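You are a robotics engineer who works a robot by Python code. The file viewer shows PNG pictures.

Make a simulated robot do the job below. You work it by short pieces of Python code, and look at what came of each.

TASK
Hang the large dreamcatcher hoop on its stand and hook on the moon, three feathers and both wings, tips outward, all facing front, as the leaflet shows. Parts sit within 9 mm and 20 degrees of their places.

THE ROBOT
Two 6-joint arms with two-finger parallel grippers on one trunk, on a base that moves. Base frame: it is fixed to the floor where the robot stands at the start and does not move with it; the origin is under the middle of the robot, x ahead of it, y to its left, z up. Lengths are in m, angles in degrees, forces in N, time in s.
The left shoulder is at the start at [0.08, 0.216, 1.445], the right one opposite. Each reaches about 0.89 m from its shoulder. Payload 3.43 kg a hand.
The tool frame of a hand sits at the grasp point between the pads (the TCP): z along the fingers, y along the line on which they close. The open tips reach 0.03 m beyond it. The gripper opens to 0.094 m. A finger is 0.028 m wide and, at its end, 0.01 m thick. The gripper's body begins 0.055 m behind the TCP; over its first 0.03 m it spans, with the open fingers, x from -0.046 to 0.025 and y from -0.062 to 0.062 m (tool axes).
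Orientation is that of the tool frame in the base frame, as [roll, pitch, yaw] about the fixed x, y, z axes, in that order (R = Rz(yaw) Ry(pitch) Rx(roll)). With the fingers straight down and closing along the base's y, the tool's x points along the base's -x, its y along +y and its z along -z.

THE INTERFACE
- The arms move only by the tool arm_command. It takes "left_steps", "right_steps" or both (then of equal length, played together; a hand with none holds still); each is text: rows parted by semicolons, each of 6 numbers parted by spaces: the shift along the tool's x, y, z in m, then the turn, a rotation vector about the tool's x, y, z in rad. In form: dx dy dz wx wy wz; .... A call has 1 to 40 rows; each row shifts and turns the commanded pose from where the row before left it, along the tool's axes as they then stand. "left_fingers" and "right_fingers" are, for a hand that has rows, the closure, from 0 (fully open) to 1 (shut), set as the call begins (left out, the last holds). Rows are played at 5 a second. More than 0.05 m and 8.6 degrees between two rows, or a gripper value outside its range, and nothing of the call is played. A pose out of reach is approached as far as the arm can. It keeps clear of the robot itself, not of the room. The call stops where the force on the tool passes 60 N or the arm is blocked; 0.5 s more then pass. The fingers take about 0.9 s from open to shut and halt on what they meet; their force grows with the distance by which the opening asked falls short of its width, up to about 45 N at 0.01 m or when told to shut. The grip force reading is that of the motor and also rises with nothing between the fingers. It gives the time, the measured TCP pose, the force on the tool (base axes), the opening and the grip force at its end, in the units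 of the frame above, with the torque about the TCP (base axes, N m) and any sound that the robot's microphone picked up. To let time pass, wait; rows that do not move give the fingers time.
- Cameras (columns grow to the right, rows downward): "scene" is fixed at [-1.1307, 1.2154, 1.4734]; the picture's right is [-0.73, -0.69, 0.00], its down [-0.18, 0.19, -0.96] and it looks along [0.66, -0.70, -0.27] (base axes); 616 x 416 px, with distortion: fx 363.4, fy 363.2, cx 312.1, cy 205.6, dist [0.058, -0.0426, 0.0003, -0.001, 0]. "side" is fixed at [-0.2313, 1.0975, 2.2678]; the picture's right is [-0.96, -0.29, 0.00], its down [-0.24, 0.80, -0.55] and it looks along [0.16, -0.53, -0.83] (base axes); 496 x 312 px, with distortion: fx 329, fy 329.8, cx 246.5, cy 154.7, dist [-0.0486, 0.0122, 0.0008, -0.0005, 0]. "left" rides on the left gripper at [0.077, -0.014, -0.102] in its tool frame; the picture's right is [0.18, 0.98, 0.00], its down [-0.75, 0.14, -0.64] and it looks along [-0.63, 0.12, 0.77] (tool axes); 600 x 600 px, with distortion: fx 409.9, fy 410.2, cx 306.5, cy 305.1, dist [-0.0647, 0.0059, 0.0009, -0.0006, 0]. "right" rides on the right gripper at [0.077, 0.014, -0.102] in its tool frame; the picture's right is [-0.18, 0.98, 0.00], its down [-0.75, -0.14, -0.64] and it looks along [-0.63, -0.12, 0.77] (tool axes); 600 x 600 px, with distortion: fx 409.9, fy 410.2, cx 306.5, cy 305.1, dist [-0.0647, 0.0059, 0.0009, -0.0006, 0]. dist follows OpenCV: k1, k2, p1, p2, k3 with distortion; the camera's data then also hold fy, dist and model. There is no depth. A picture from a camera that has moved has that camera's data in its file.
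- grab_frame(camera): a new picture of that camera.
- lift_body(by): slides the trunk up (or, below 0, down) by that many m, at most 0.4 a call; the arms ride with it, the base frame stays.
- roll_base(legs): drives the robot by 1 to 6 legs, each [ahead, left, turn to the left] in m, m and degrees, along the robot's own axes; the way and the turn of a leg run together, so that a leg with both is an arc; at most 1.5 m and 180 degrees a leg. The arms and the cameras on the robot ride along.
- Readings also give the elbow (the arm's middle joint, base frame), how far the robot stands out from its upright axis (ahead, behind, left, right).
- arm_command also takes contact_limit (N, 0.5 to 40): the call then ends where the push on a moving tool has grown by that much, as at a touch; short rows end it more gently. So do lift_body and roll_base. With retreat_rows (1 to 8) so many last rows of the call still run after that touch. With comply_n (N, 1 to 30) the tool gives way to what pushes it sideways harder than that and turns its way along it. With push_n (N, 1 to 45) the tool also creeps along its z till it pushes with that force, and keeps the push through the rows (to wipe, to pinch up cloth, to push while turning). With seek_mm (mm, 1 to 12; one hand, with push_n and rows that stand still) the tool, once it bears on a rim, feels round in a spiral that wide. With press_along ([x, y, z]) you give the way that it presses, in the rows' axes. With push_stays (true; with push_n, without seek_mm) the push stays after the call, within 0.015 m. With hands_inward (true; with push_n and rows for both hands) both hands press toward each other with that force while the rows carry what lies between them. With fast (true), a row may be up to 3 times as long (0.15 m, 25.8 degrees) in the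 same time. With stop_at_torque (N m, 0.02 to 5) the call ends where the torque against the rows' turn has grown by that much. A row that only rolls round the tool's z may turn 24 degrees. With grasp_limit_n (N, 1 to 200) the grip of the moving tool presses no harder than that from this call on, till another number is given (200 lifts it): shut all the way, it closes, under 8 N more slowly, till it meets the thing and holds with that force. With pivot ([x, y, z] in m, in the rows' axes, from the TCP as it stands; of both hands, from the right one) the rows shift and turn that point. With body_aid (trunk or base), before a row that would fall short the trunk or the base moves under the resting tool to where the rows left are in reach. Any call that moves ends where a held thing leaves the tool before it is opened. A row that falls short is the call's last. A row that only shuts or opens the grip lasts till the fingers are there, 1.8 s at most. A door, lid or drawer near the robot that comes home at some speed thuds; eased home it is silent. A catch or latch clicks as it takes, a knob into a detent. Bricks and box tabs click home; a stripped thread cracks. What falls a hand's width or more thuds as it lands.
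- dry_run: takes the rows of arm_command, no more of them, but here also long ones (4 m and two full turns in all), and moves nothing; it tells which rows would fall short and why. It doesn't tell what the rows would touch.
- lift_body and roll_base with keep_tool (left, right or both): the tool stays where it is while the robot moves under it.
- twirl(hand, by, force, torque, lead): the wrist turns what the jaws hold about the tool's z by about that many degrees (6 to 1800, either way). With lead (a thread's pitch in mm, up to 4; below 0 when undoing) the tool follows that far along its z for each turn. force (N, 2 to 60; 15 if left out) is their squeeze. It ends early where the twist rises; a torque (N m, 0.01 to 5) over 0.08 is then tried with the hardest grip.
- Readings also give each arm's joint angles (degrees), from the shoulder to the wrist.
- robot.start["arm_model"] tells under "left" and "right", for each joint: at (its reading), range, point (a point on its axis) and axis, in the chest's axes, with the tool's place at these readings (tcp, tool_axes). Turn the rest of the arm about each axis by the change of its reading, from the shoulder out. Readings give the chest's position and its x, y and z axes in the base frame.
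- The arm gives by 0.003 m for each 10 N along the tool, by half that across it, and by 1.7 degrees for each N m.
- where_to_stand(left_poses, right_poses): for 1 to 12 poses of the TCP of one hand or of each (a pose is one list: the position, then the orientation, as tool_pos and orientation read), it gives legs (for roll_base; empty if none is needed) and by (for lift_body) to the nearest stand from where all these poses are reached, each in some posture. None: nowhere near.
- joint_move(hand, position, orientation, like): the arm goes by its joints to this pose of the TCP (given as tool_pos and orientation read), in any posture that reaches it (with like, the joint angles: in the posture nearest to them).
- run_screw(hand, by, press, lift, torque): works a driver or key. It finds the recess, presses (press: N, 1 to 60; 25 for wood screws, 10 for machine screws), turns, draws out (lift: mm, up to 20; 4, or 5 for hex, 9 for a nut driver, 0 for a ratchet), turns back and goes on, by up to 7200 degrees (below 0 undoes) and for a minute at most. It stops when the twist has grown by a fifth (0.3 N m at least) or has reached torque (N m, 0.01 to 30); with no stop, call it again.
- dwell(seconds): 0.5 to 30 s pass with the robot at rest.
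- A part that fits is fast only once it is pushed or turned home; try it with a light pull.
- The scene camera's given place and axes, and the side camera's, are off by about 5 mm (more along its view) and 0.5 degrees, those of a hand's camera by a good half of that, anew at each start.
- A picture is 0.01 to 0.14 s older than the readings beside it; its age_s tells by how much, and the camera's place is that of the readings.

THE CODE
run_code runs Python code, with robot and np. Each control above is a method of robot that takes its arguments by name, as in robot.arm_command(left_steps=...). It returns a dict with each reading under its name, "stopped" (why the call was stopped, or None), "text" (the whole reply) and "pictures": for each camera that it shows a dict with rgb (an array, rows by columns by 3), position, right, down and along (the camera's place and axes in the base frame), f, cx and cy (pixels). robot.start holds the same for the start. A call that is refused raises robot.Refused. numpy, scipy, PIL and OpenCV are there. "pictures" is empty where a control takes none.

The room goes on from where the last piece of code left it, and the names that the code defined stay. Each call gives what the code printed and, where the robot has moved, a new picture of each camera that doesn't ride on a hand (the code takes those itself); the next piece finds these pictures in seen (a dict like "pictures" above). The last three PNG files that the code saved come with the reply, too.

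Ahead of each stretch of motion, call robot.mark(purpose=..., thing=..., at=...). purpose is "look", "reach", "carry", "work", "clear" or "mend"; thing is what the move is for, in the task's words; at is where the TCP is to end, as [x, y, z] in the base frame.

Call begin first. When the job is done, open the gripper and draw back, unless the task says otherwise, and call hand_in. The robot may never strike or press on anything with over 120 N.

Request:
begin()

```text
The code runs in /workdir/runs/start0.
time: 0.0
left_tool_pos: [0.3574, 0.6487, 0.9991]
left_orientation: [180.0, 0.0, 180.0]
left_wrist_force: [0.4, 0.3, 0.3]
left_moment: [0.03, -0.01, 0.04]
left_gripper_width: 0.0939
left_gripper_force: 0.2
left_joint angles: [57.2, 27.6, 0.0, 80.5, 0.0, -108.1, -57.2]
left_elbow: [0.1887, 0.385, 1.1417]
right_tool_pos: [0.6357, -0.0972, 1.0001]
right_orientation: [180.0, 0.0, 180.0]
right_wrist_force: [0.0, -0.1, -0.2]
right_moment: [-0.02, 0.01, -0.05]
right_gripper_width: 0.094
right_gripper_force: 0.1
right_joint angles: [-12.1, 37.3, 0.0, 63.9, 0.0, -101.2, 12.1]
right_elbow: [0.3235, -0.1612, 1.1798]
trunk travel left (down, up): [-0.777, 0.063]
robot x, y, heading: [0.0006, 0.0018, 0.1]
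stands out: [0.682, 0.332, 0.71, 0.304]
chest position: [0.0004, -0.0002, 1.4457]
chest axes: [[1.0, 0.0, -0.0002], [0.0, 1.0, -0.0001], [0.0002, 0.0001, 1.0]]
at 0 s; pictures: scene, side
```

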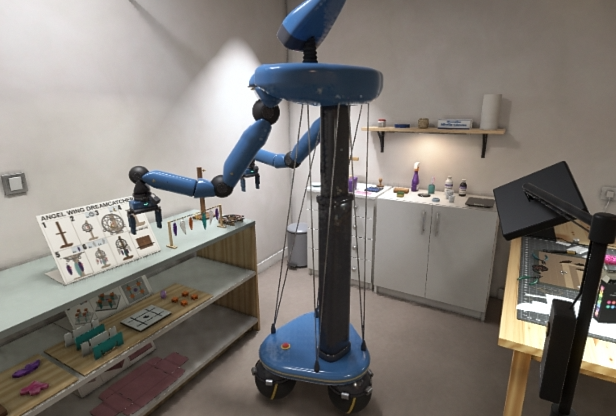

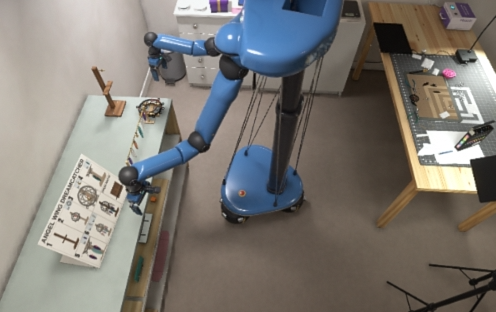

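```python
from PIL import Image
import cv2, os
print(robot.start.keys())
print(robot.start['arm_model'])
P={}
for c in ['scene','side','left','right']:
    r=robot.grab_frame(camera=c)
    P[c]=r['pictures'][c]
    print(c,{k:v for k,v in P[c].items() if k!='rgb'})
Image.fromarray(P['left']['rgb']).resize((1200,1200),Image.LANCZOS).save('left.png')
Image.fromarray(P['right']['rgb']).resize((1200,1200),Image.LANCZOS).save('right.png')
a=Image.fromarray(P['scene']['rgb']).crop((20,150,270,300)).resize((1250,750),Image.LANCZOS)
b=Image.fromarray(P['side']['rgb']).crop((20,50,200,280)).resize((587,750),Image.LANCZOS)
im=Image.new('RGB',(1837,750));im.paste(a,(0,0));im.paste(b,(1250,0));im.save('fixed.png')
```

```text
dict_keys(['stopped', 'text', 'time', 'left_tool_pos', 'left_orientation', 'left_wrist_force', 'left_moment', 'left_gripper_width', 'left_gripper_force', 'left_joint angles', 'left_elbow', 'right_tool_pos', 'right_orientation', 'right_wrist_force', 'right_moment', 'right_gripper_width', 'right_gripper_force', 'right_joint angles', 'right_elbow', 'trunk travel left (down, up)', 'robot x, y, heading', 'stands out', 'chest position', 'chest axes', 'pictures', 'arm_model'])
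{'left': {'at': [57.19, 27.57, 0.0, 80.54, 0.0, -108.11, -57.19], 'range': [[-107.0, 107.0], [-66.0, 124.0], [0.0, 0.0], [2.0, 147.0], [-164.0, 164.0], [-115.0, 115.0], [-172.0, 172.0]], 'point': [[0.0796, 0.2154, 0.1021], [0.0796, 0.2154, 0.0003], [0.1069, 0.2577, -0.0961], [0.1884, 0.384, -0.3039], [0.247, 0.4749, -0.3074], [0.3582, 0.6474, -0.2403], [0.3582, 0.6474, -0.3103]], 'axis': [[-0.0002, -0.0001, 1.0], [0.8404, -0.5419, 0.0001], [0.0, 0.0, 0.0], [0.8404, -0.5419, 0.0001], [-0.515, -0.7988, -0.311], [0.8405, -0.5419, 0.0001], [-0.0002, -0.0001, 1.0]], 'slides': [False, False, False, False, False, False, False], 'tcp': [0.3582, 0.6474, -0.4453], 'tool_axes': [[-1.0, 0.0, -0.0002], [0.0, 1.0, 0.0001], [0.0002, 0.0001, -1.0]]}, 'right': {'at': [-12.11, 37.33, 0.0, 63.89, 0.0, -101.22, 12.11], 'range': [[-107.0, 107.0], [-66.0, 124.0], [0.0, 0.0], [2.0, 147.0], [-164.0, 164.0], [-115.0, 115.0], [-172.0, 172.0]], 'point': [[0.0796, -0.2158, 0.1021], [0.0796, -0.2158, 0.0002], [0.1441, -0.202, -0.0862], [0.3234, -0.1635, -0.2655], [0.4279, -0.1411, -0.282], [0.635, -0.0967, -0.2399], [0.635, -0.0967, -0.3099]], 'axis': [[0.0002, 0.0001, -1.0], [0.2097, -0.9778, -0.0001], [0.0, 0.0, 0.0], [0.2097, -0.9778, -0.0001], [0.959, 0.2057, 0.1949], [0.2097, -0.9778, 0.0], [0.0002, 0.0001, -1.0]], 'slides': [False, False, False, False, False, False, False], 'tcp': [0.635, -0.0967, -0.4449], 'tool_axes': [[-1.0, 0.0, -0.0002], [0.0, 1.0, 0.0001], [0.0002, 0.0001, -1.0]]}}
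scene {'position': array([-1.1307,  1.2154,  1.4734]), 'right': array([-0.7268, -0.6868,  0.    ]), 'down': array([-0.1835,  0.1942, -0.9636]), 'along': array([ 0.6618, -0.7004, -0.2672]), 'f': 363.4, 'cx': 312.1, 'cy': 205.6, 'fy': 363.2, 'dist': array([ 0.058 , -0.0426,  0.0003, -0.001 ,  0.    ]), 'model': 'radial', 'age_s': 0.094}
side {'position': array([-0.2313,  1.0975,  2.2678]), 'right': array([-0.9565, -0.2916,  0.    ]), 'down': array([-0.2433,  0.7979, -0.5515]), 'along': array([ 0.1608, -0.5276, -0.8342]), 'f': 329.0, 'cx': 246.5, 'cy': 154.7, 'fy': 329.8, 'dist': array([-0.0486,  0.0122,  0.0008, -0.0005,  0.    ]), 'model': 'radial', 'age_s': 0.091}
left {'position': array([0.2808, 0.6328, 1.1021]), 'right': array([-1.838e-01,  9.830e-01,  8.000e-04]), 'down': array([0.7529, 0.1403, 0.643 ]), 'along': array([ 0.6319,  0.1188, -0.7659]), 'f': 409.9, 'cx': 306.5, 'cy': 305.1, 'fy': 410.2, 'dist': array([-0.0647,  0.0059,  0.0009, -0.0006,  0.    ]), 'model': 'radial', 'age_s': 0.042}
right {'position': array([ 0.5578, -0.0818,  1.1016]), 'right': array([0.1832, 0.9831, 0.001 ]), 'down': array([ 0.7532, -0.141 ,  0.6425]), 'along': array([ 0.6317, -0.117 , -0.7662]), 'f': 409.9, 'cx': 306.5, 'cy': 305.1, 'fy': 410.2, 'dist': array([-0.0647,  0.0059,  0.0009, -0.0006,  0.    ]), 'model': 'radial', 'age_s': 0.031}
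at 0 s; pictures: left.png, right.png, fixed.png
```

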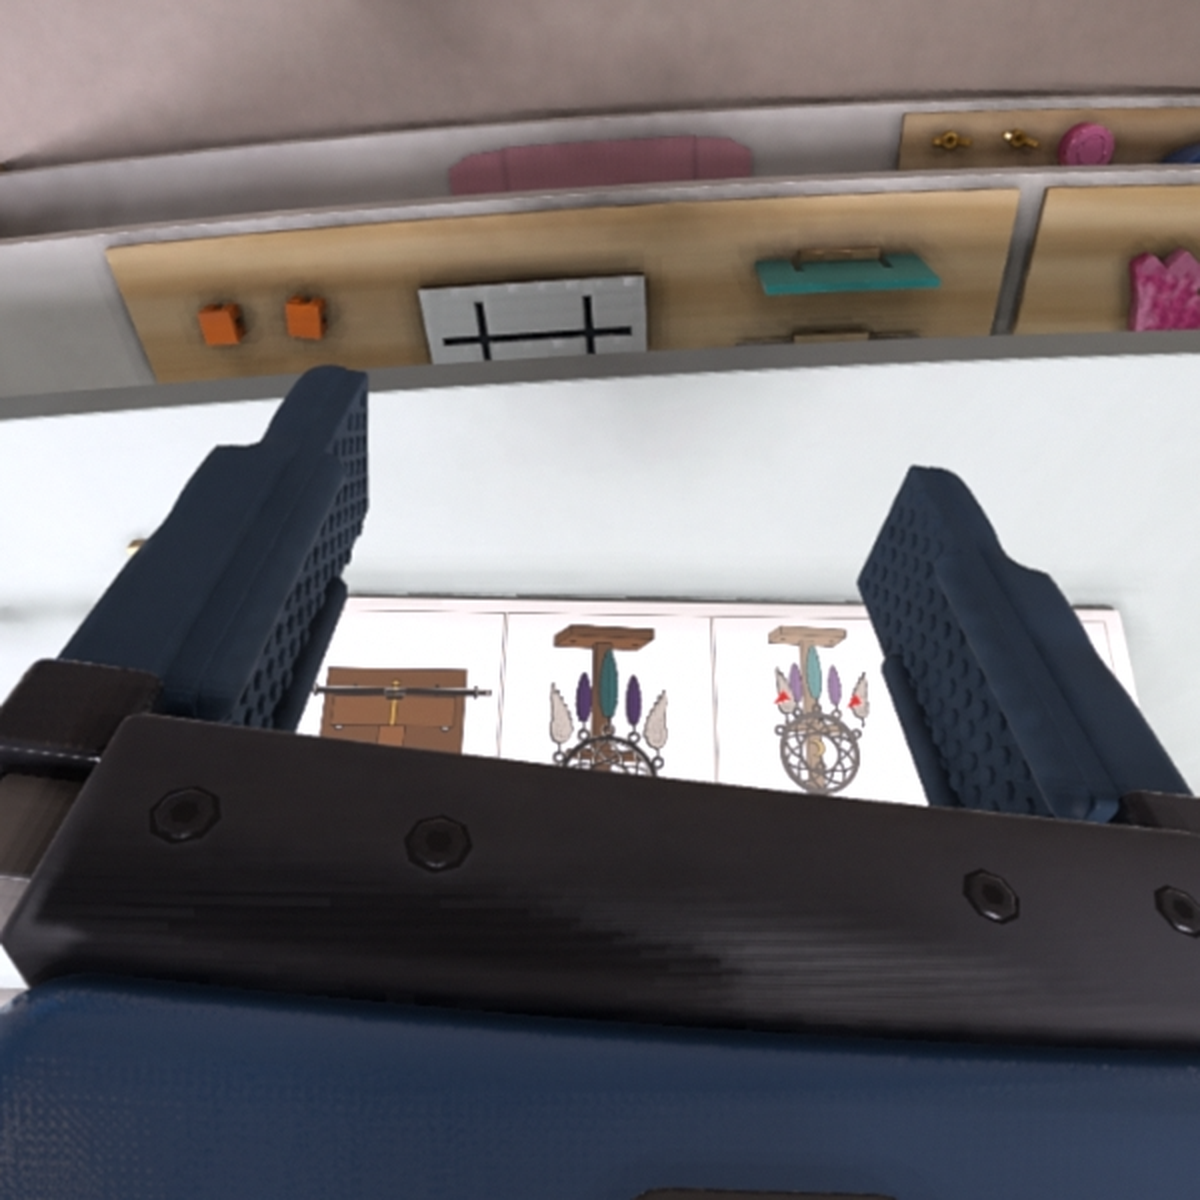

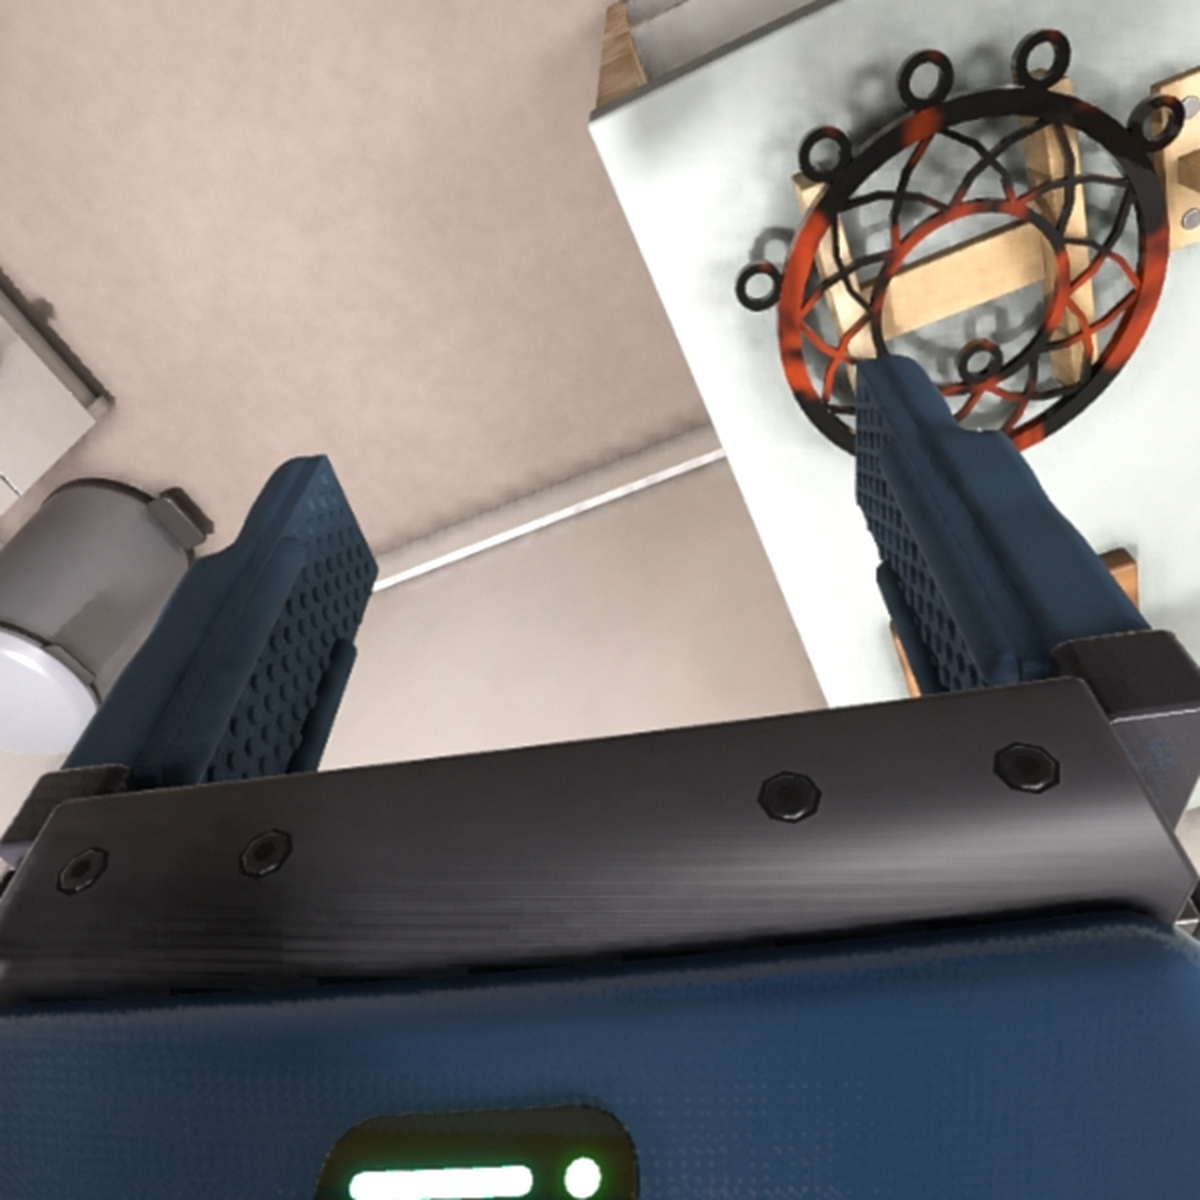

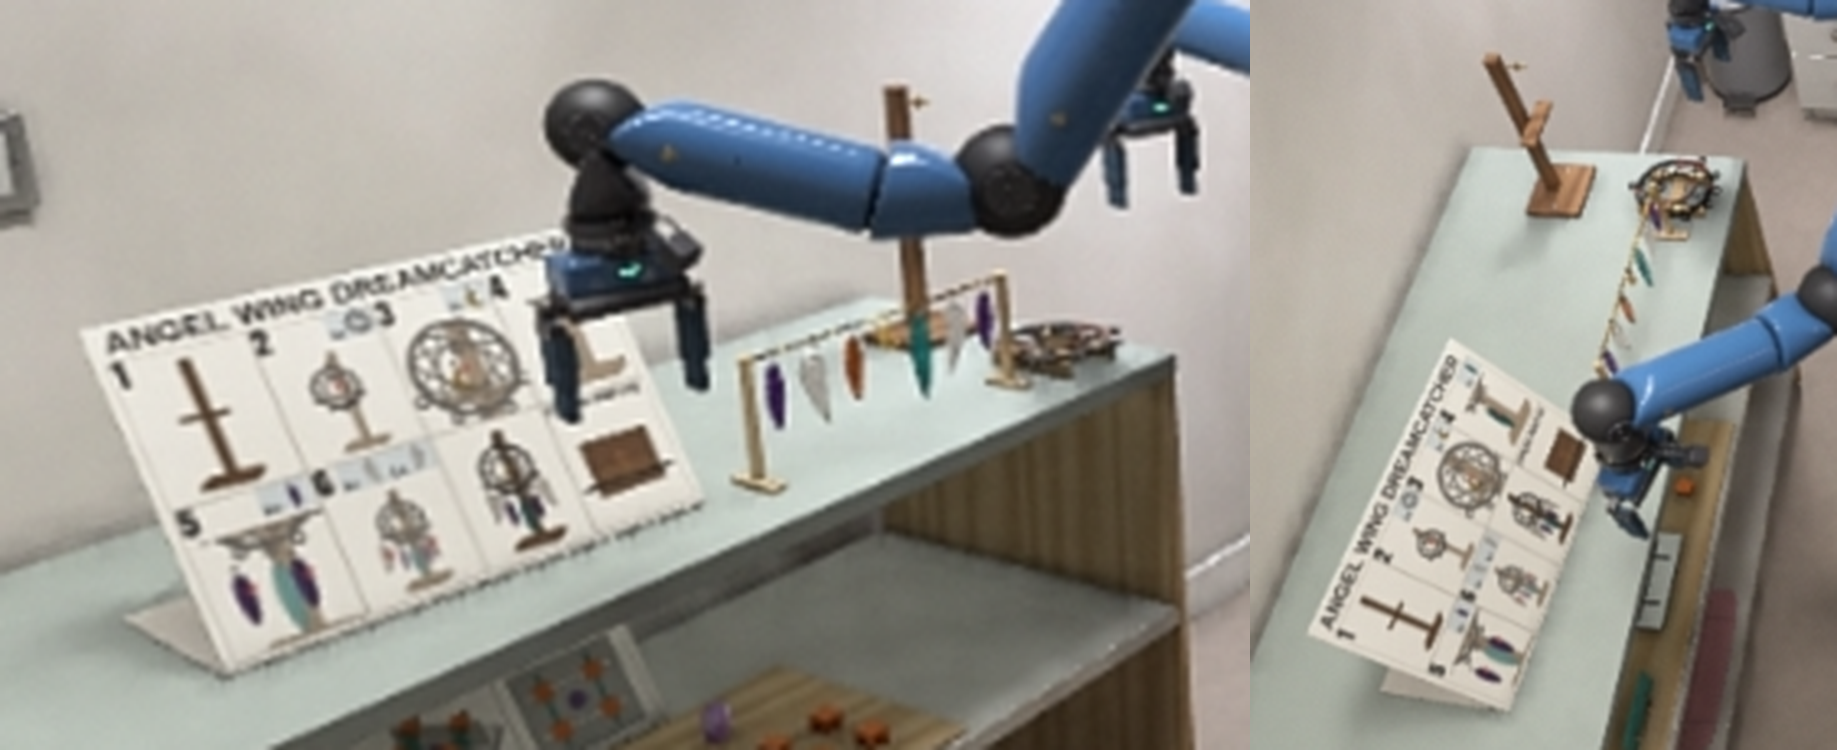

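```python
from scipy.spatial.transform import Rotation as Rot
np.set_printoptions(precision=4,suppress=True,linewidth=150)
def Kof(p): return np.array([[p['f'],0,p['cx']],[0,p.get('fy',p['f']),p['cy']],[0,0,1.]])
def Rof(p):
    M=np.array([p['right'],p['down'],p['along']]); U,_,V=np.linalg.svd(M); return U@V
def ray(p,uv):
    n=cv2.undistortPointsIter(np.array([[uv]],float),Kof(p),np.array(p['dist']),None,None,(3,50,1e-9))[0,0]
    d=Rof(p).T@np.array([n[0],n[1],1.]); return np.array(p['position']),d/np.linalg.norm(d)
def proj(p,X):
    X=np.atleast_2d(np.array(X,float)); Xc=(X-p['position'])@Rof(p).T
    return cv2.projectPoints(Xc,np.zeros(3),np.zeros(3),Kof(p),np.array(p['dist']))[0][:,0]
def tri(*obs):
    A=np.zeros((3,3));b=np.zeros(3);rs=[]
    for p,uv in obs:
        o,d=ray(p,uv);M=np.eye(3)-np.outer(d,d);A+=M;b+=M@o;rs.append((o,M))
    X=np.linalg.solve(A,b); return X,[round(float(np.linalg.norm(M@(X-o))),4) for o,M in rs]
def onplane(p,uv,p0,n=(0,0,1)):
    o,d=ray(p,uv); n=np.array(n,float)
    if np.isscalar(p0): p0=np.array([0,0,p0])
    return o+d*((p0-o)@n)/(d@n)
from PIL import ImageDraw
def crop(p,box,s,name,grid=10,pts=None,rot=False):
    rgb=p['rgb'] if isinstance(p,dict) else p
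    x0,y0,x1,y1=box
    im=Image.fromarray(np.asarray(rgb).astype(np.uint8)).crop(box).resize((int((x1-x0)*s),int((y1-y0)*s)),Image.BICUBIC)
    d=ImageDraw.Draw(im)
    if grid:
        for x in range((x0+grid-1)//grid*grid,x1,grid):
            X=(x-x0+.5)*s; d.line([(X,0),(X,8)],fill=(255,0,0)); d.text((X+2,8),str(x),fill=(255,0,0))
        for y in range((y0+grid-1)//grid*grid,y1,grid):
            Y=(y-y0+.5)*s; d.line([(0,Y),(8,Y)],fill=(255,0,0)); d.text((10,Y-5),str(y),fill=(255,0,0))
    if pts is not None:
        for u,v in pts:
            X=(u-x0+.5)*s;Y=(v-y0+.5)*s; d.ellipse([X-2,Y-2,X+2,Y+2],fill=(0,255,0))
    if rot: im=im.rotate(180)
    if name: im.save(name)
    return im
def avg(c,n=8):
    ps=[robot.grab_frame(camera=c)['pictures'][c] for i in range(n)]
    p=dict(ps[-1]); p['rgb']=np.mean([q['rgb'].astype(float) for q in ps],0).round().astype(np.uint8); return p
S0=avg('scene');D0=avg('side')
L0=avg('left',3);R0=avg('right',3)
crop(S0,(150,155,270,265),10,'a.png')
crop(D0,(80,55,190,175),10,'b.png')
crop(S0,(30,190,170,295),10,'c.png')
```

```text
at 0 s; pictures: a.png, b.png, c.png
```

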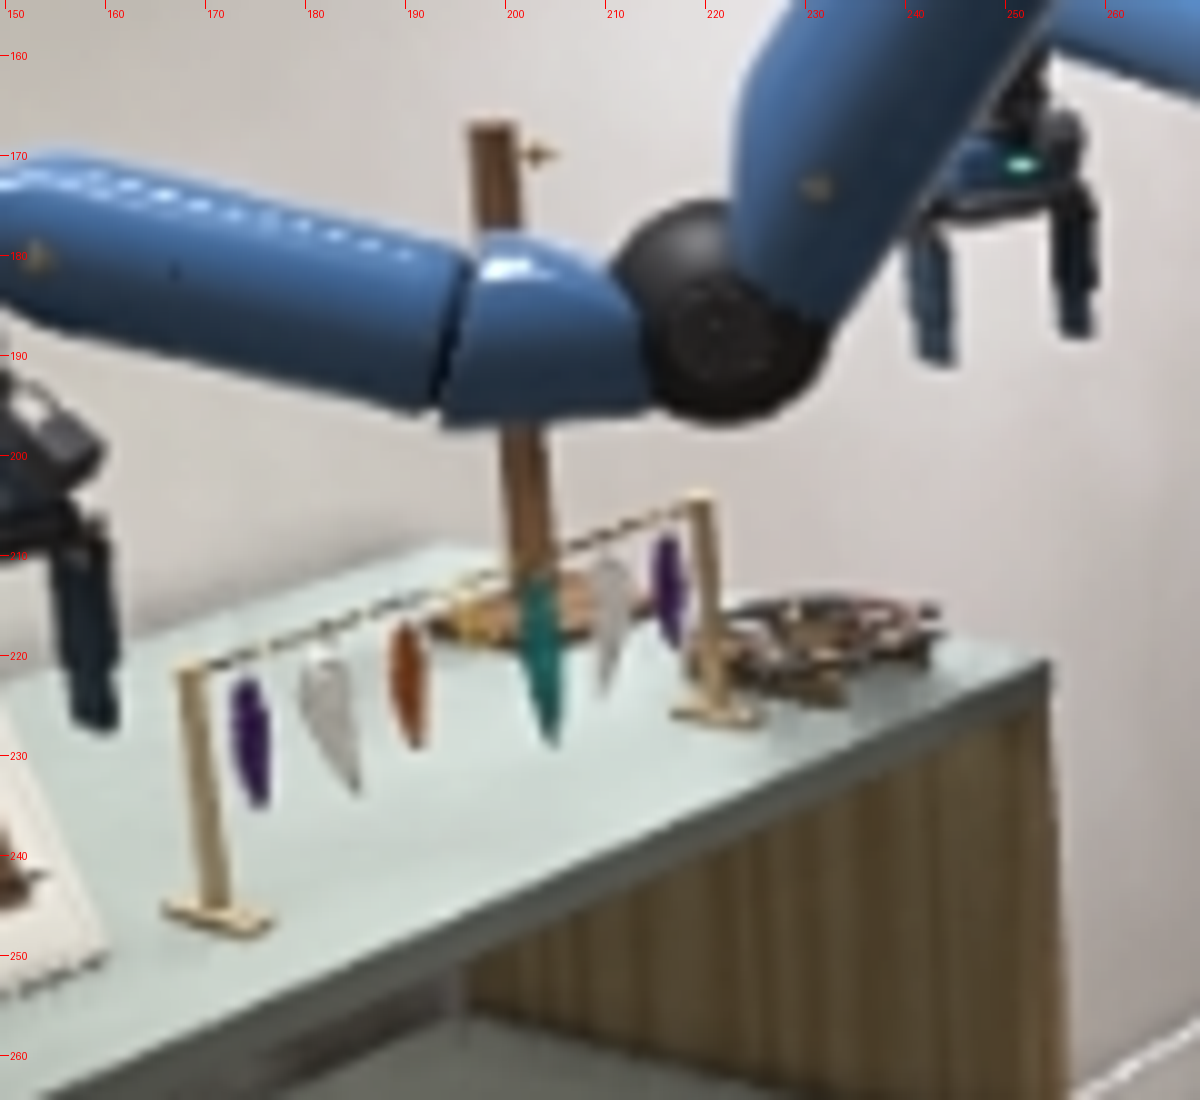

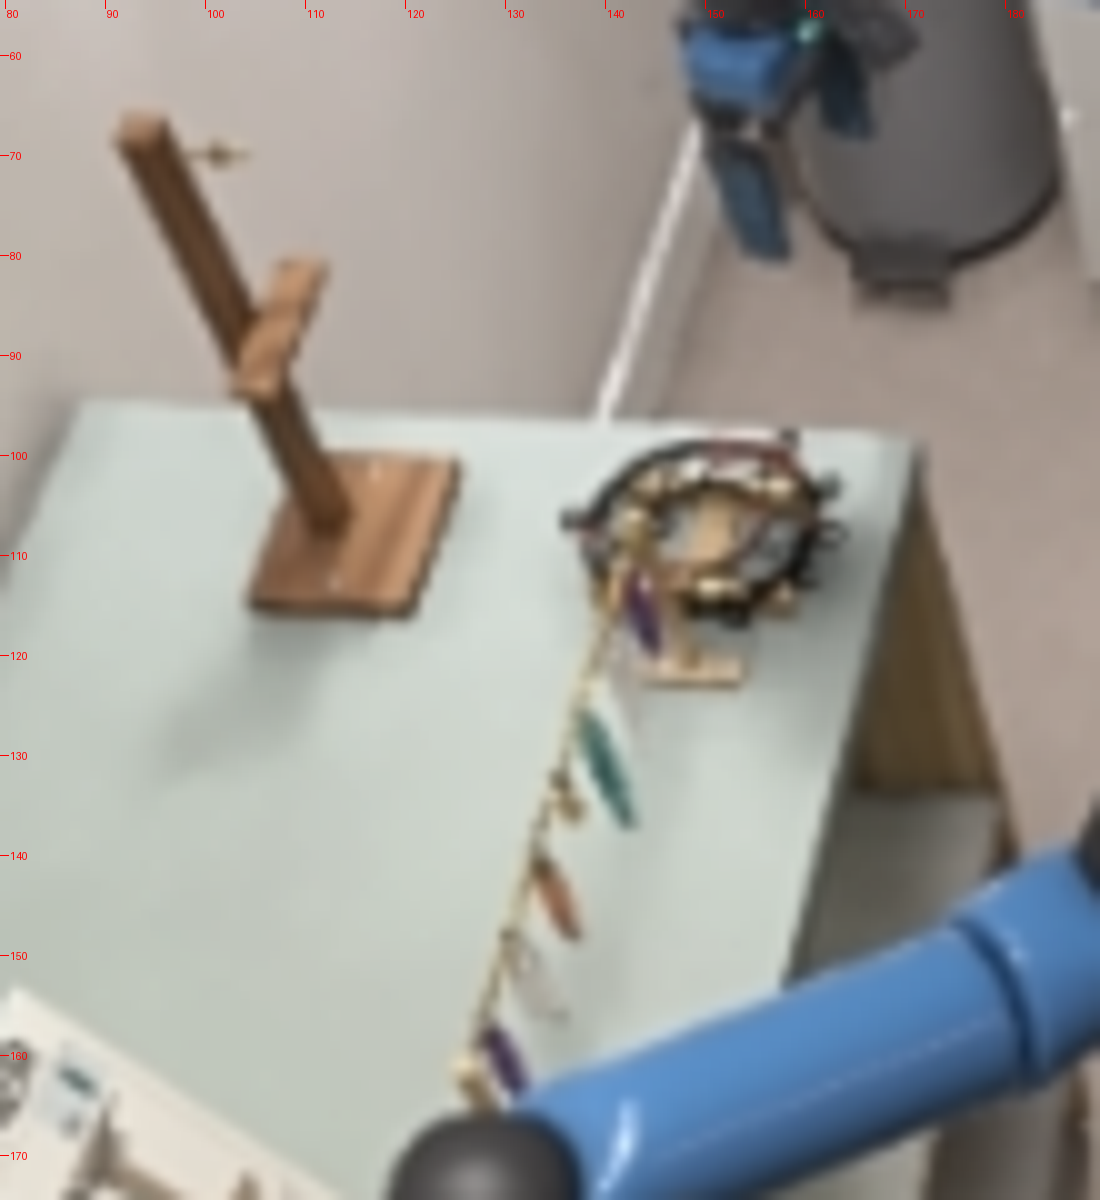

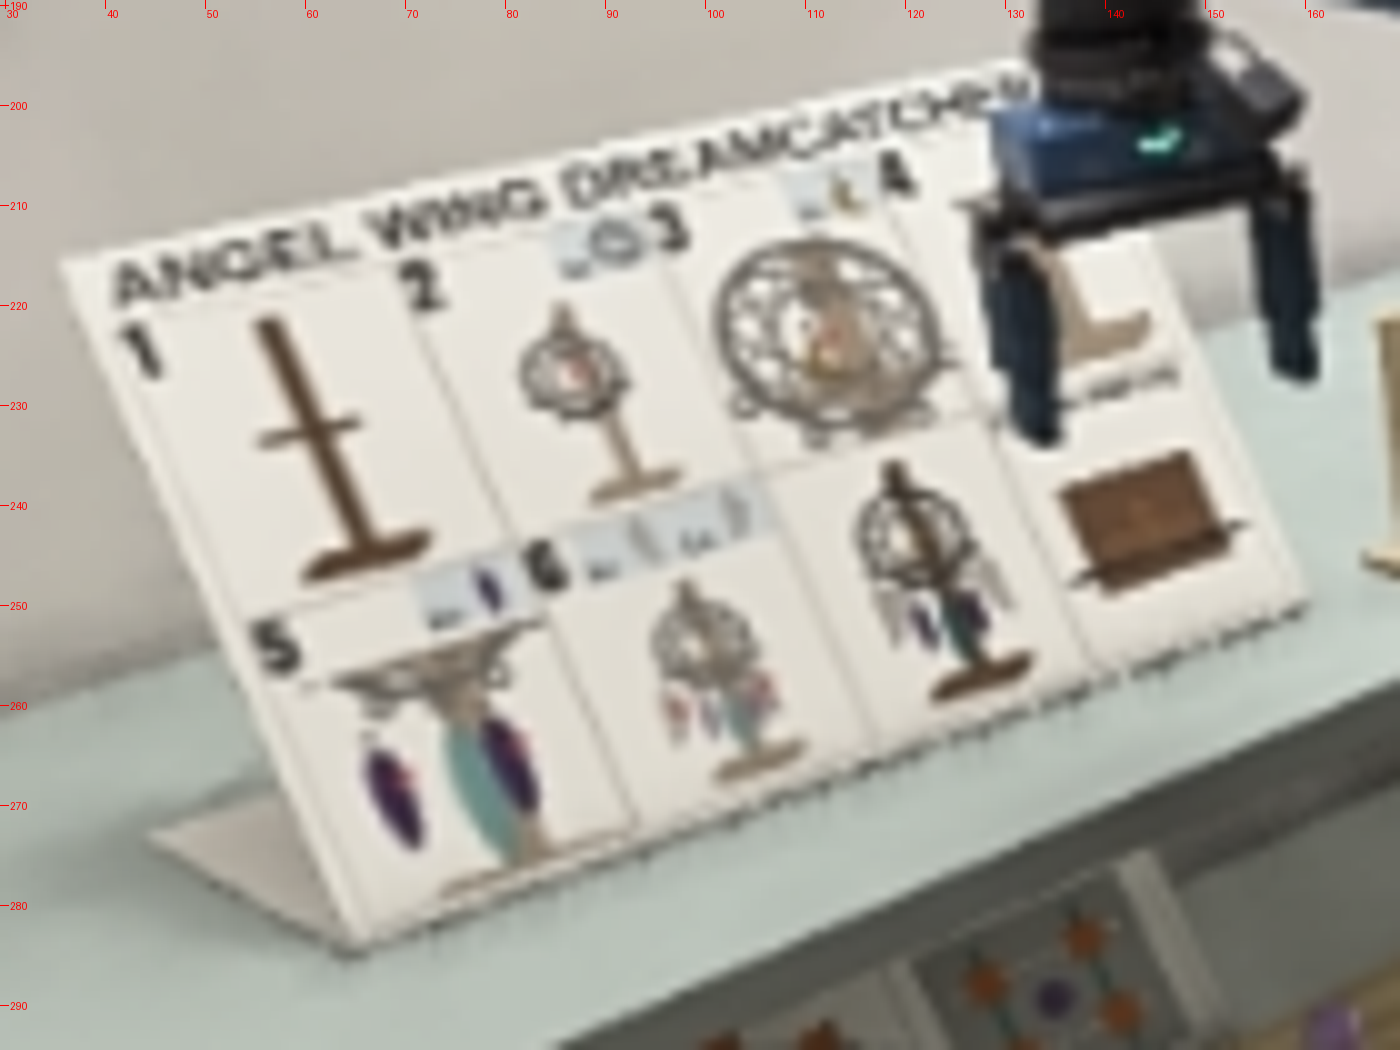

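```python
pts={'table corner':((254.3,220.5),(171,98.3)),
'post top':((198.7,167),(93.7,67.2)),
'peg collar':((203,169.8),(101.2,69.8)),
'rackR top':((219.2,204),(143,106)),
'rackL top':((168.6,221),(126.4,161)),
'teal tip':((204.5,229.3),(142.7,137.3)),
'orange tip':((191.3,229.5),(137.3,148.4)),
'wingL tip':((185.3,234),(136,156.5)),
'purpleR tip':((217,219.3),(145.3,120)),
'far corner':((194,208.5),(87.5,94.5)),
}
for k,(a,b) in pts.items(): print(k,*tri((S0,a),(D0,b)))
print('corner w right',tri((S0,(254.3,220.5)),(D0,(171,98.3)),(R0,(294.5,61))))
crop(D0,(30,145,140,275),9,'a.png')
crop(L0,(140,280,480,420),4,'b.png',grid=0,rot=True)
crop(R0,(340,0,600,260),4.5,'c.png',grid=20)
```

```text
table corner [ 0.6223 -0.1112  0.7746] [0.002, 0.002]
post top [0.9215 0.0658 1.0989] [0.0004, 0.0004]
peg collar [0.8855 0.0593 1.0848] [0.0008, 0.0008]
rackR top [0.6664 0.1006 0.9157] [0.0012, 0.0012]
rackL top [0.583  0.4445 0.9114] [0.0022, 0.0022]
teal tip [0.6393 0.2229 0.7975] [0.0023, 0.0023]
orange tip [0.6173 0.3131 0.8244] [0.0031, 0.0031]
wingL tip [0.6065 0.355  0.8123] [0.0038, 0.0038]
purpleR tip [0.6627 0.1263 0.8285] [0.0028, 0.0028]
far corner [1.1418 0.0078 0.775 ] [0.0036, 0.0036]
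corner w right (array([ 0.6083, -0.0992,  0.7842]), [0.004, 0.0079, 0.0048])
at 0 s; pictures: a.png, b.png, c.png
```

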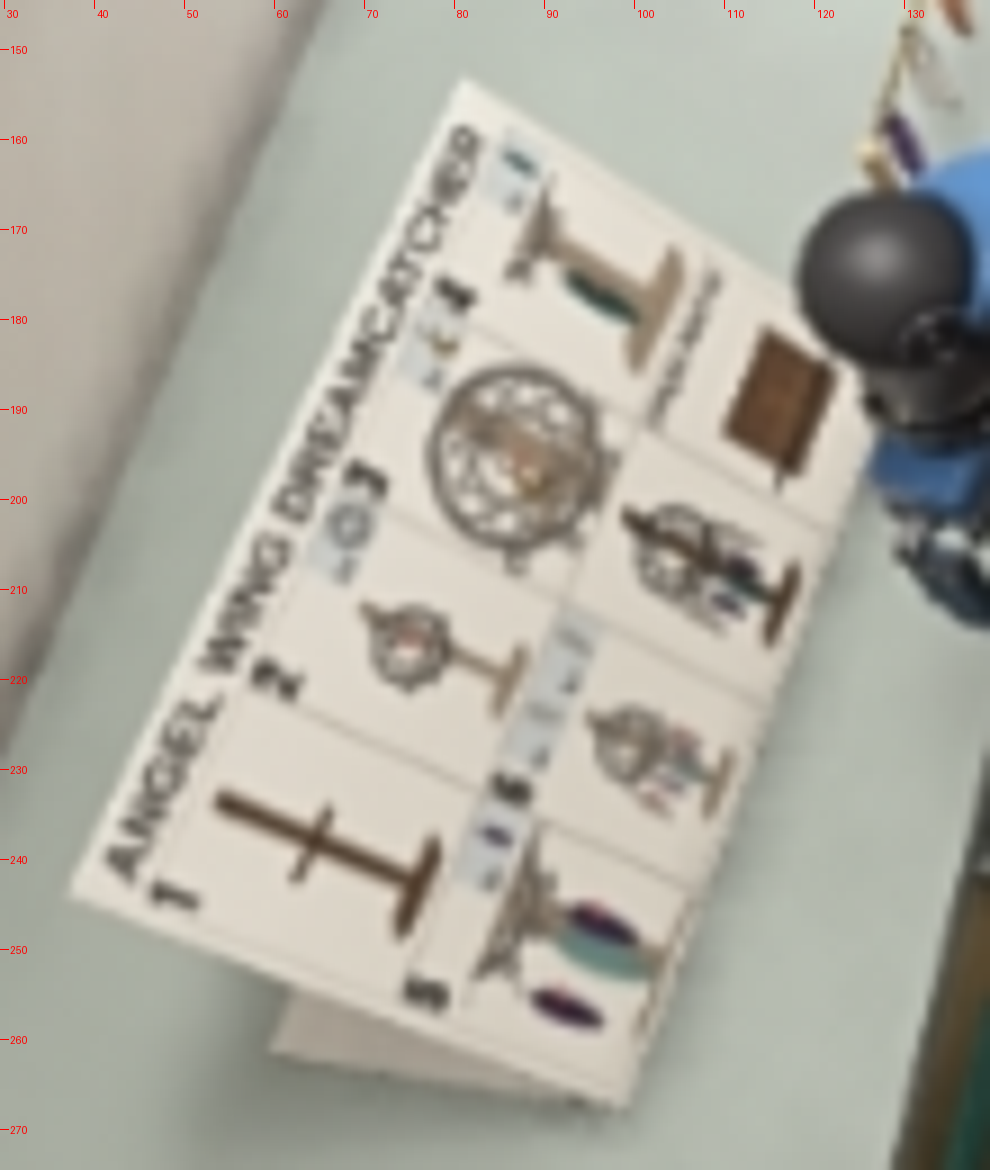

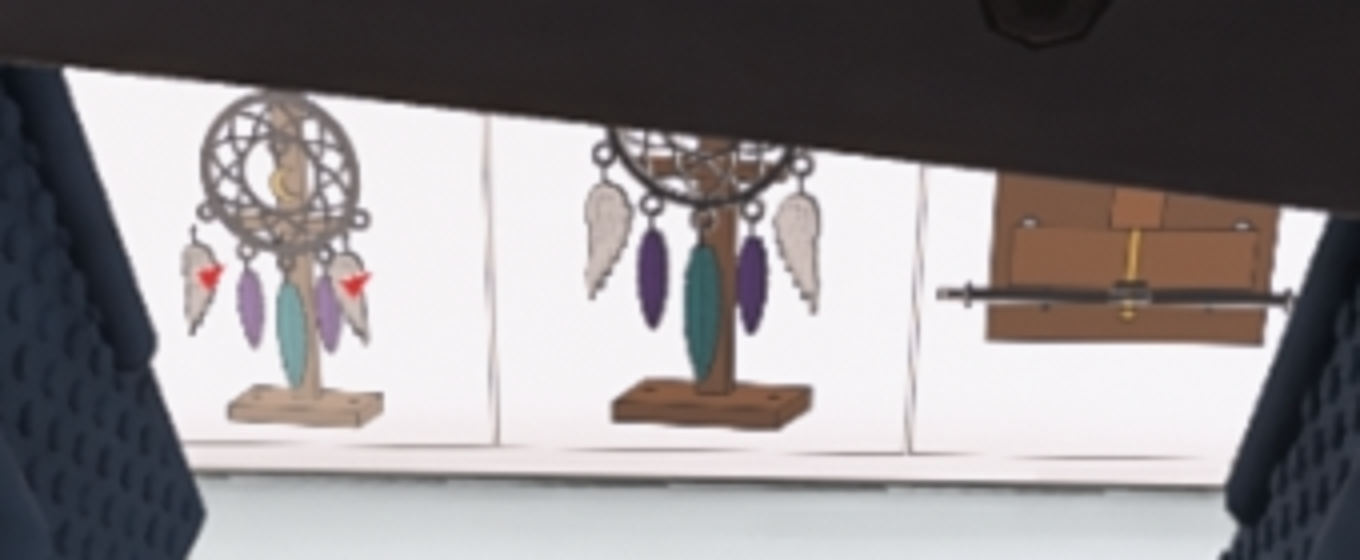

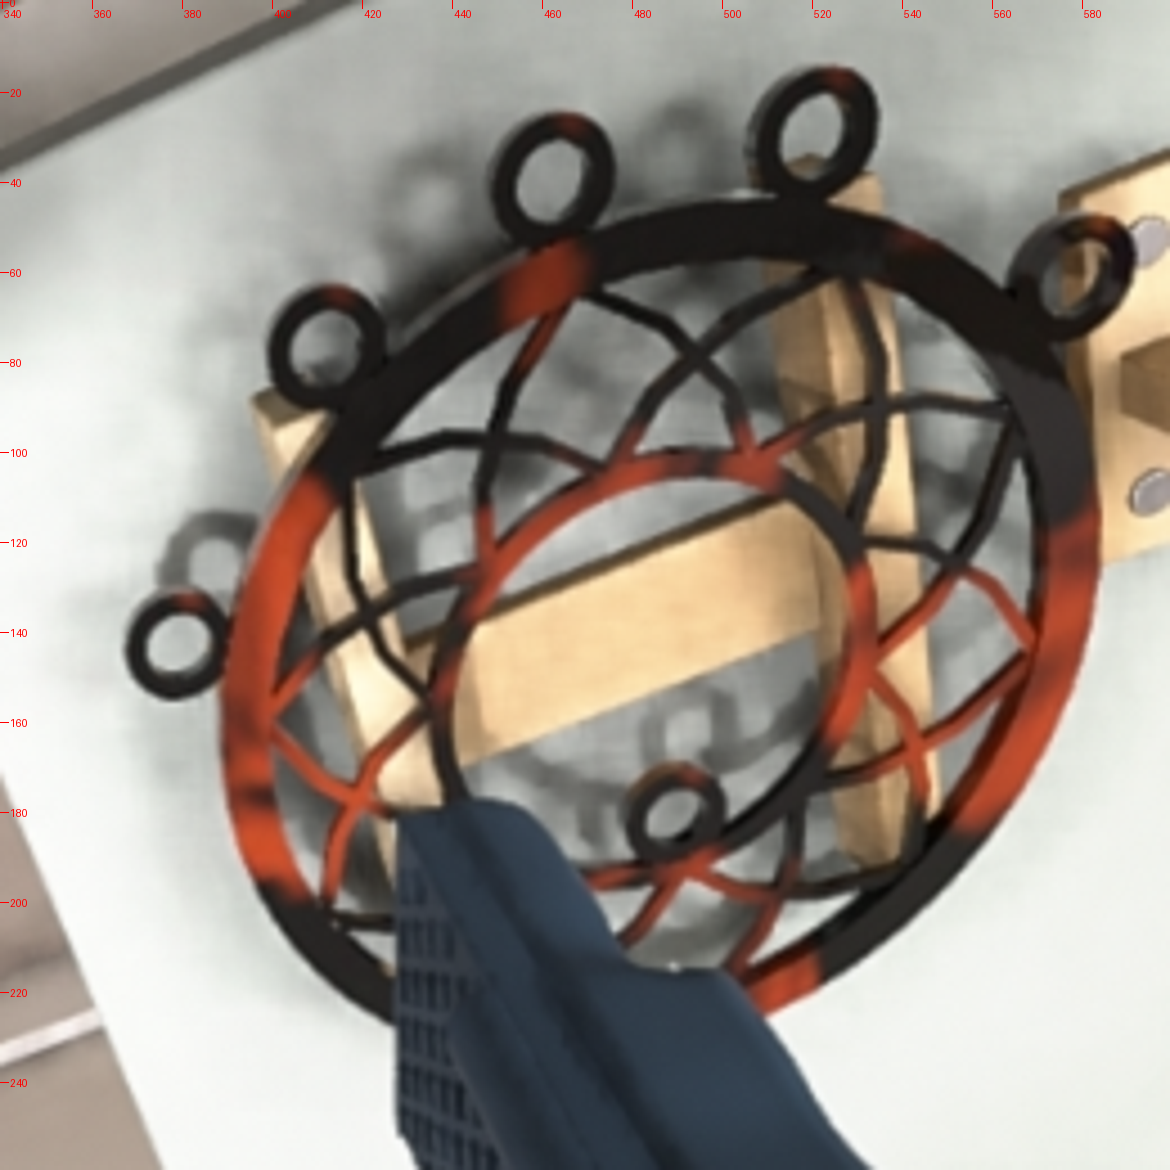

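```python
from scipy.optimize import least_squares
AM=robot.start['arm_model']
ACT=[0,1,3,4,5,6]
def fk(side,q,chest_p=np.zeros(3),chest_R=np.eye(3),pts=False):
    m=AM[side]; R=np.eye(3); t=np.zeros(3); out=[]
    for i in range(7):
        a=np.array(m['axis'][i]); p=np.array(m['point'][i])
        out.append(chest_p+chest_R@(R@p+t))
        if np.linalg.norm(a)<.5: continue
        Ri=Rot.from_rotvec(a/np.linalg.norm(a)*np.radians(q[i]-m['at'][i])).as_matrix()
        t=R@(p-Ri@p)+t; R=R@Ri
    P_=chest_p+chest_R@(R@np.array(m['tcp'])+t); RR=chest_R@R@np.array(m['tool_axes']).T
    return (P_,RR,np.array(out)) if pts else (P_,RR)
def ik(side,P_,RR,q0,cp,cR):
    def f(x):
        q=np.zeros(7);q[ACT]=x;p,R=fk(side,q,cp,cR)
        return np.r_[(p-P_),0.2*Rot.from_matrix(R@RR.T).as_rotvec()]
    s=least_squares(f,np.array(q0,float)[ACT],method='lm',max_nfev=200)
    q=np.zeros(7);q[ACT]=s.x; return q,np.linalg.norm(s.fun)
# hoop from right cam
ey={'e1':(379,142.5),'e2':(412,76.5),'e3':(462.5,39.5),'e4':(520.5,29.5),'e5':(577.5,61),'moon':(489.5,180.3)}
for z in (0.80,0.81,0.82):
    print(z,{k:onplane(R0,v,z)[:2] for k,v in ey.items()})
outer=[(388.5,160),(394,125),(408,97),(435,68),(480,47),(505,43.5),(545,51),(579,90),(584,115),(578,150),(560,183),(530,211),(400,203),(420,224)]
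inner=[(439,160),(446,138),(465,115),(495,105.5),(520,115),(528,135),(521,163),(503,181)]
def circ(P_):
    A=np.c_[2*P_[:,:2],np.ones(len(P_))];s=np.linalg.lstsq(A,(P_[:,:2]**2).sum(1),rcond=None)[0];r=np.sqrt(s[2]+s[0]**2+s[1]**2)
    return s[:2],r,np.std(np.linalg.norm(P_[:,:2]-s[:2],axis=1))
for z in (0.80,0.81,0.82):
    print(z,circ(np.array([onplane(R0,u,z) for u in outer])),circ(np.array([onplane(R0,u,z) for u in inner])))
print(tri((R0,ey['e3']),(D0,(162.3,107.8))),tri((R0,ey['e2']),(D0,(162.3,103))),tri((R0,(294.5,61)),(D0,(171,98.3))))
# table edge direction
a=onplane(R0,(294.5,61),0.78);b=onplane(R0,(415,1),0.78);c=onplane(R0,(414,352),0.78)
print(a,b,c,np.degrees(np.arctan2(*(b-a)[1::-1])),np.degrees(np.arctan2(*(c-a)[1::-1])))
a=onplane(L0,(0,210),0.78);b=onplane(L0,(599,176),0.78);print(a,b,np.degrees(np.arctan2(*(b-a)[1::-1])))
for s,pp in (('left','left'),('right','right')):
    for p,n in ((S0,'scene'),(D0,'side')):
        t=np.array(robot.start[s+'_tool_pos'])
        print(s,n,proj(p,[t+[0,.052,-.03],t+[0,-.052,-.03]]))
```

```text
0.8 {'e1': array([ 0.6644, -0.0476]), 'e2': array([ 0.624 , -0.0223]), 'e3': array([0.6072, 0.0107]), 'e4': array([0.607 , 0.0476]), 'e5': array([0.6313, 0.0883]), 'moon': array([0.7081, 0.0353])}
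0.81 {'e1': array([ 0.6608, -0.0488]), 'e2': array([ 0.6218, -0.0242]), 'e3': array([0.6056, 0.0076]), 'e4': array([0.6054, 0.0433]), 'e5': array([0.6288, 0.0826]), 'moon': array([0.7031, 0.0315])}
0.82 {'e1': array([ 0.6573, -0.0499]), 'e2': array([ 0.6196, -0.0262]), 'e3': array([0.6039, 0.0046]), 'e4': array([0.6038, 0.039 ]), 'e5': array([0.6264, 0.077 ]), 'moon': array([0.6981, 0.0276])}
0.8 (array([0.684 , 0.0294]), np.float64(0.07176851266004917), np.float64(0.0005875765244305691)) (array([0.6836, 0.0291]), np.float64(0.03233692105569007), np.float64(0.0005055928789639175))
0.81 (array([0.6798, 0.0257]), np.float64(0.06938892006521988), np.float64(0.0005680945441775716)) (array([0.6794, 0.0254]), np.float64(0.03126474197560671), np.float64(0.0004888291893431591))
0.82 (array([0.6756, 0.022 ]), np.float64(0.06700932747039316), np.float64(0.0005486125639245731)) (array([0.6753, 0.0218]), np.float64(0.030192562895507893), np.float64(0.00047206549972230046))
(array([0.6101, 0.0082, 0.8169]), [0.006, 0.006]) (array([ 0.625 , -0.0239,  0.8197]), [0.0056, 0.0056]) (array([ 0.6067, -0.0952,  0.7942]), [0.0053, 0.0053])
[ 0.6041 -0.0985  0.78  ] [ 0.5829 -0.0145  0.78  ] [ 0.914  -0.0232  0.78  ] 104.1351837114267 13.656081003559054
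[0.4878 0.3952 0.78  ] [0.3623 0.8983 0.78  ] 104.01110985022255
left scene [[130.96   233.6882]
 [156.8258 227.5211]]
left side [[140.9913 215.3384]
 [151.7276 194.2247]]
right scene [[242.4236 191.6182]
 [256.2342 188.8255]]
right side [[157.5579  81.611 ]
 [165.4577  69.3023]]
at 0 s; pictures: none, as the robot has not moved
```

```python
A0=np.radians(14.0)
NV=np.array([np.cos(A0),np.sin(A0),0]);LV=np.array([-np.sin(A0),np.cos(A0),0]);ZV=np.array([0,0,1.])
TB=np.c_[NV,LV,ZV]
def W(n,l,z): return TB@np.array([n,l,z])
def T(X): return np.asarray(X)@TB
def RT(pitch,yaw=0,roll=0):
    # tool z along n pitched down, camera on top; yaw to the left about vertical; roll about tool z
    R0_=np.c_[ZV,-LV,NV]
    return Rot.from_rotvec(ZV*np.radians(yaw)).as_matrix()@Rot.from_rotvec(LV*np.radians(pitch)).as_matrix()@R0_@Rot.from_rotvec([0,0,np.radians(roll)]).as_matrix()
print(np.linalg.det(RT(20)))
rng=np.array(AM['right']['range'])
def wrap(q): return (q+180)%360-180
def ikall(side,P_,RR,cp,cR):
    sols=[]
    for q5,q6,q7 in ((90,60,90),(-90,60,-90),(90,-60,90),(-90,-60,-90),(0,-90,120),(0,-90,-120)):
        q,e=ik(side,P_,RR,[-20 if side=='right' else 20,30,0,80,q5,q6,q7],cp,cR); q=wrap(q)
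        if e<1e-4 and all((q>=rng[:,0]-1e-6)&(q<=rng[:,1]+1e-6)) and not any(np.abs(q-s).max()<1 for s in sols): sols.append(q)
    return sols
def chest(n,l,hd,z): return W(n,l,z),Rot.from_euler('z',hd,degrees=True).as_matrix()
poses={'hoop pick L':(W(.666+.02,-.139+.046,.83),RT(90,0,-25)),'hoop pick R':(W(.666+.02,-.139-.046,.83),RT(90,0,25)),
'hoop place L':(W(.84,-.147+.046,1.03),RT(0,0,-25)),'hoop place R':(W(.84,-.147-.046,1.03),RT(0,0,25)),
'rack l':(W(.645,.265,.875),RT(22)),'rack m':(W(.645,.115,.89),RT(22)),'rack r':(W(.645,-.035,.875),RT(22)),
'moon':(W(.84,-.147,1.0),RT(22)),'teal':(W(.84,-.147,.88),RT(22)),'wl':(W(.84,-.083,.93),RT(22)),'wr':(W(.84,-.21,.93),RT(22))}
for st in [(.2,-.15,14,1.35),(.2,-.12,0,1.35),(.2,-.2,30,1.35),(.22,-.15,14,1.445)]:
    cp,cR=chest(*st);print(st,cp)
    for k,(p,R) in poses.items(): print('  ',k,[np.round(s[ACT]).astype(int).tolist() for s in ikall('right',p,R,cp,cR)])
```

```text
0.9999999999999998
(0.2, -0.15, 14, 1.35) [ 0.2303 -0.0972  1.35  ]
   hoop pick L [[-34, 22, 76, 0, -98, -171]]
   hoop pick R [[-24, 14, 87, 0, -101, -131]]
   hoop place L [[-37, 14, 87, 104, 38, 48], [-37, 14, 87, -76, -38, -132]]
   hoop place R [[-26, 6, 97, 115, 29, 87], [-26, 6, 97, -65, -29, -93]]
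   rack l []
   rack m [[-70, 28, 54, 111, 69, 90], [-70, 28, 54, -69, -69, -90]]
   rack r [[-62, 3, 87, 114, 64, 79], [-62, 3, 87, -66, -64, -101]]
   moon [[-31, 13, 96, 143, 51, 38], [-31, 13, 96, -37, -51, -142]]
   teal [[-31, 12, 76, 126, 36, 60], [-31, 12, 76, -54, -36, -120]]
   wl [[-37, 18, 77, 128, 45, 58], [-37, 18, 77, -52, -45, -122]]
   wr [[-23, 7, 92, 144, 38, 39], [-23, 7, 91, -36, -38, -141]]
(0.2, -0.12, 0, 1.35) [ 0.2231 -0.0681  1.35  ]
   hoop pick L []
   hoop pick R [[-34, 22, 76, 0, -98, -135]]
   hoop place L [[-45, 20, 78, 103, 32, 50], [-45, 20, 78, -77, -32, -130]]
   hoop place R [[-35, 13, 88, 117, 23, 86], [-35, 13, 88, -63, -23, -94]]
   rack l []
   rack m [[-78, 29, 52, 110, 62, 89], [-78, 29, 52, -70, -62, -91]]
   rack r [[-68, 6, 84, 116, 56, 75], [-68, 6, 84, -64, -56, -105]]
   moon [[-39, 19, 87, 146, 46, 35], [-39, 19, 87, -34, -46, -145]]
   teal [[-39, 20, 65, 127, 30, 59], [-39, 20, 65, -53, -30, -121]]
   wl [[-46, 24, 67, 129, 39, 57], [-46, 24, 67, -51, -39, -123]]
   wr [[-32, 15, 82, 148, 33, 34], [-32, 15, 82, -32, -33, -146]]
(0.2, -0.2, 30, 1.35) [ 0.2424 -0.1457  1.35  ]
   hoop pick L [[-24, 16, 84, 0, -101, -165]]
   hoop pick R [[-14, 8, 96, 0, -104, -125]]
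   hoop place L [[-28, 9, 93, 103, 45, 47], [-28, 9, 93, -77, -45, -133]]
   hoop place R [[-17, 0, 104, 111, 35, 90], [-17, 0, 104, -69, -35, -90]]
   rack l []
   rack m [[-61, 28, 53, 111, 75, 93], [-61, 28, 53, -69, -75, -87]]
   rack r [[-55, 2, 87, 113, 73, 83], [-55, 2, 87, -67, -73, -97]]
   moon [[-21, 8, 104, 138, 57, 43], [-21, 8, 104, -42, -57, -137]]
   teal [[-21, 6, 84, 124, 42, 64], [-21, 6, 84, -56, -42, -116]]
   wl [[-28, 13, 84, 125, 52, 61], [-28, 13, 84, -55, -52, -119]]
   wr [[-13, 1, 99, 138, 43, 45], [-13, 1, 99, -42, -43, -135]]
(0.22, -0.15, 14, 1.445) [ 0.2498 -0.0923  1.445 ]
   hoop pick L [[-35, 21, 60, 0, -81, -170]]
   hoop pick R [[-25, 12, 73, 0, -85, -130]]
   hoop place L [[-38, 13, 71, 83, 39, 74], [-38, 13, 71, -97, -39, -105]]
   hoop place R [[-27, 4, 82, 83, 27, 123], [-27, 4, 82, -97, -27, -57]]
   rack l []
   rack m []
   rack r [[-65, 6, 65, 105, 60, 100], [-65, 6, 65, -75, -60, -80]]
   moon [[-32, 9, 85, 131, 41, 54], [-32, 9, 85, -49, -40, -125]]
   teal [[-32, 15, 54, 98, 30, 94], [-32, 15, 54, -82, -30, -86]]
   wl [[-39, 18, 59, 110, 38, 82], [-39, 18, 59, -70, -38, -98]]
   wr [[-24, 6, 76, 124, 27, 63], [-24, 6, 76, -56, -27, -117]]
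at 0 s; pictures: none, as the robot has not moved
```

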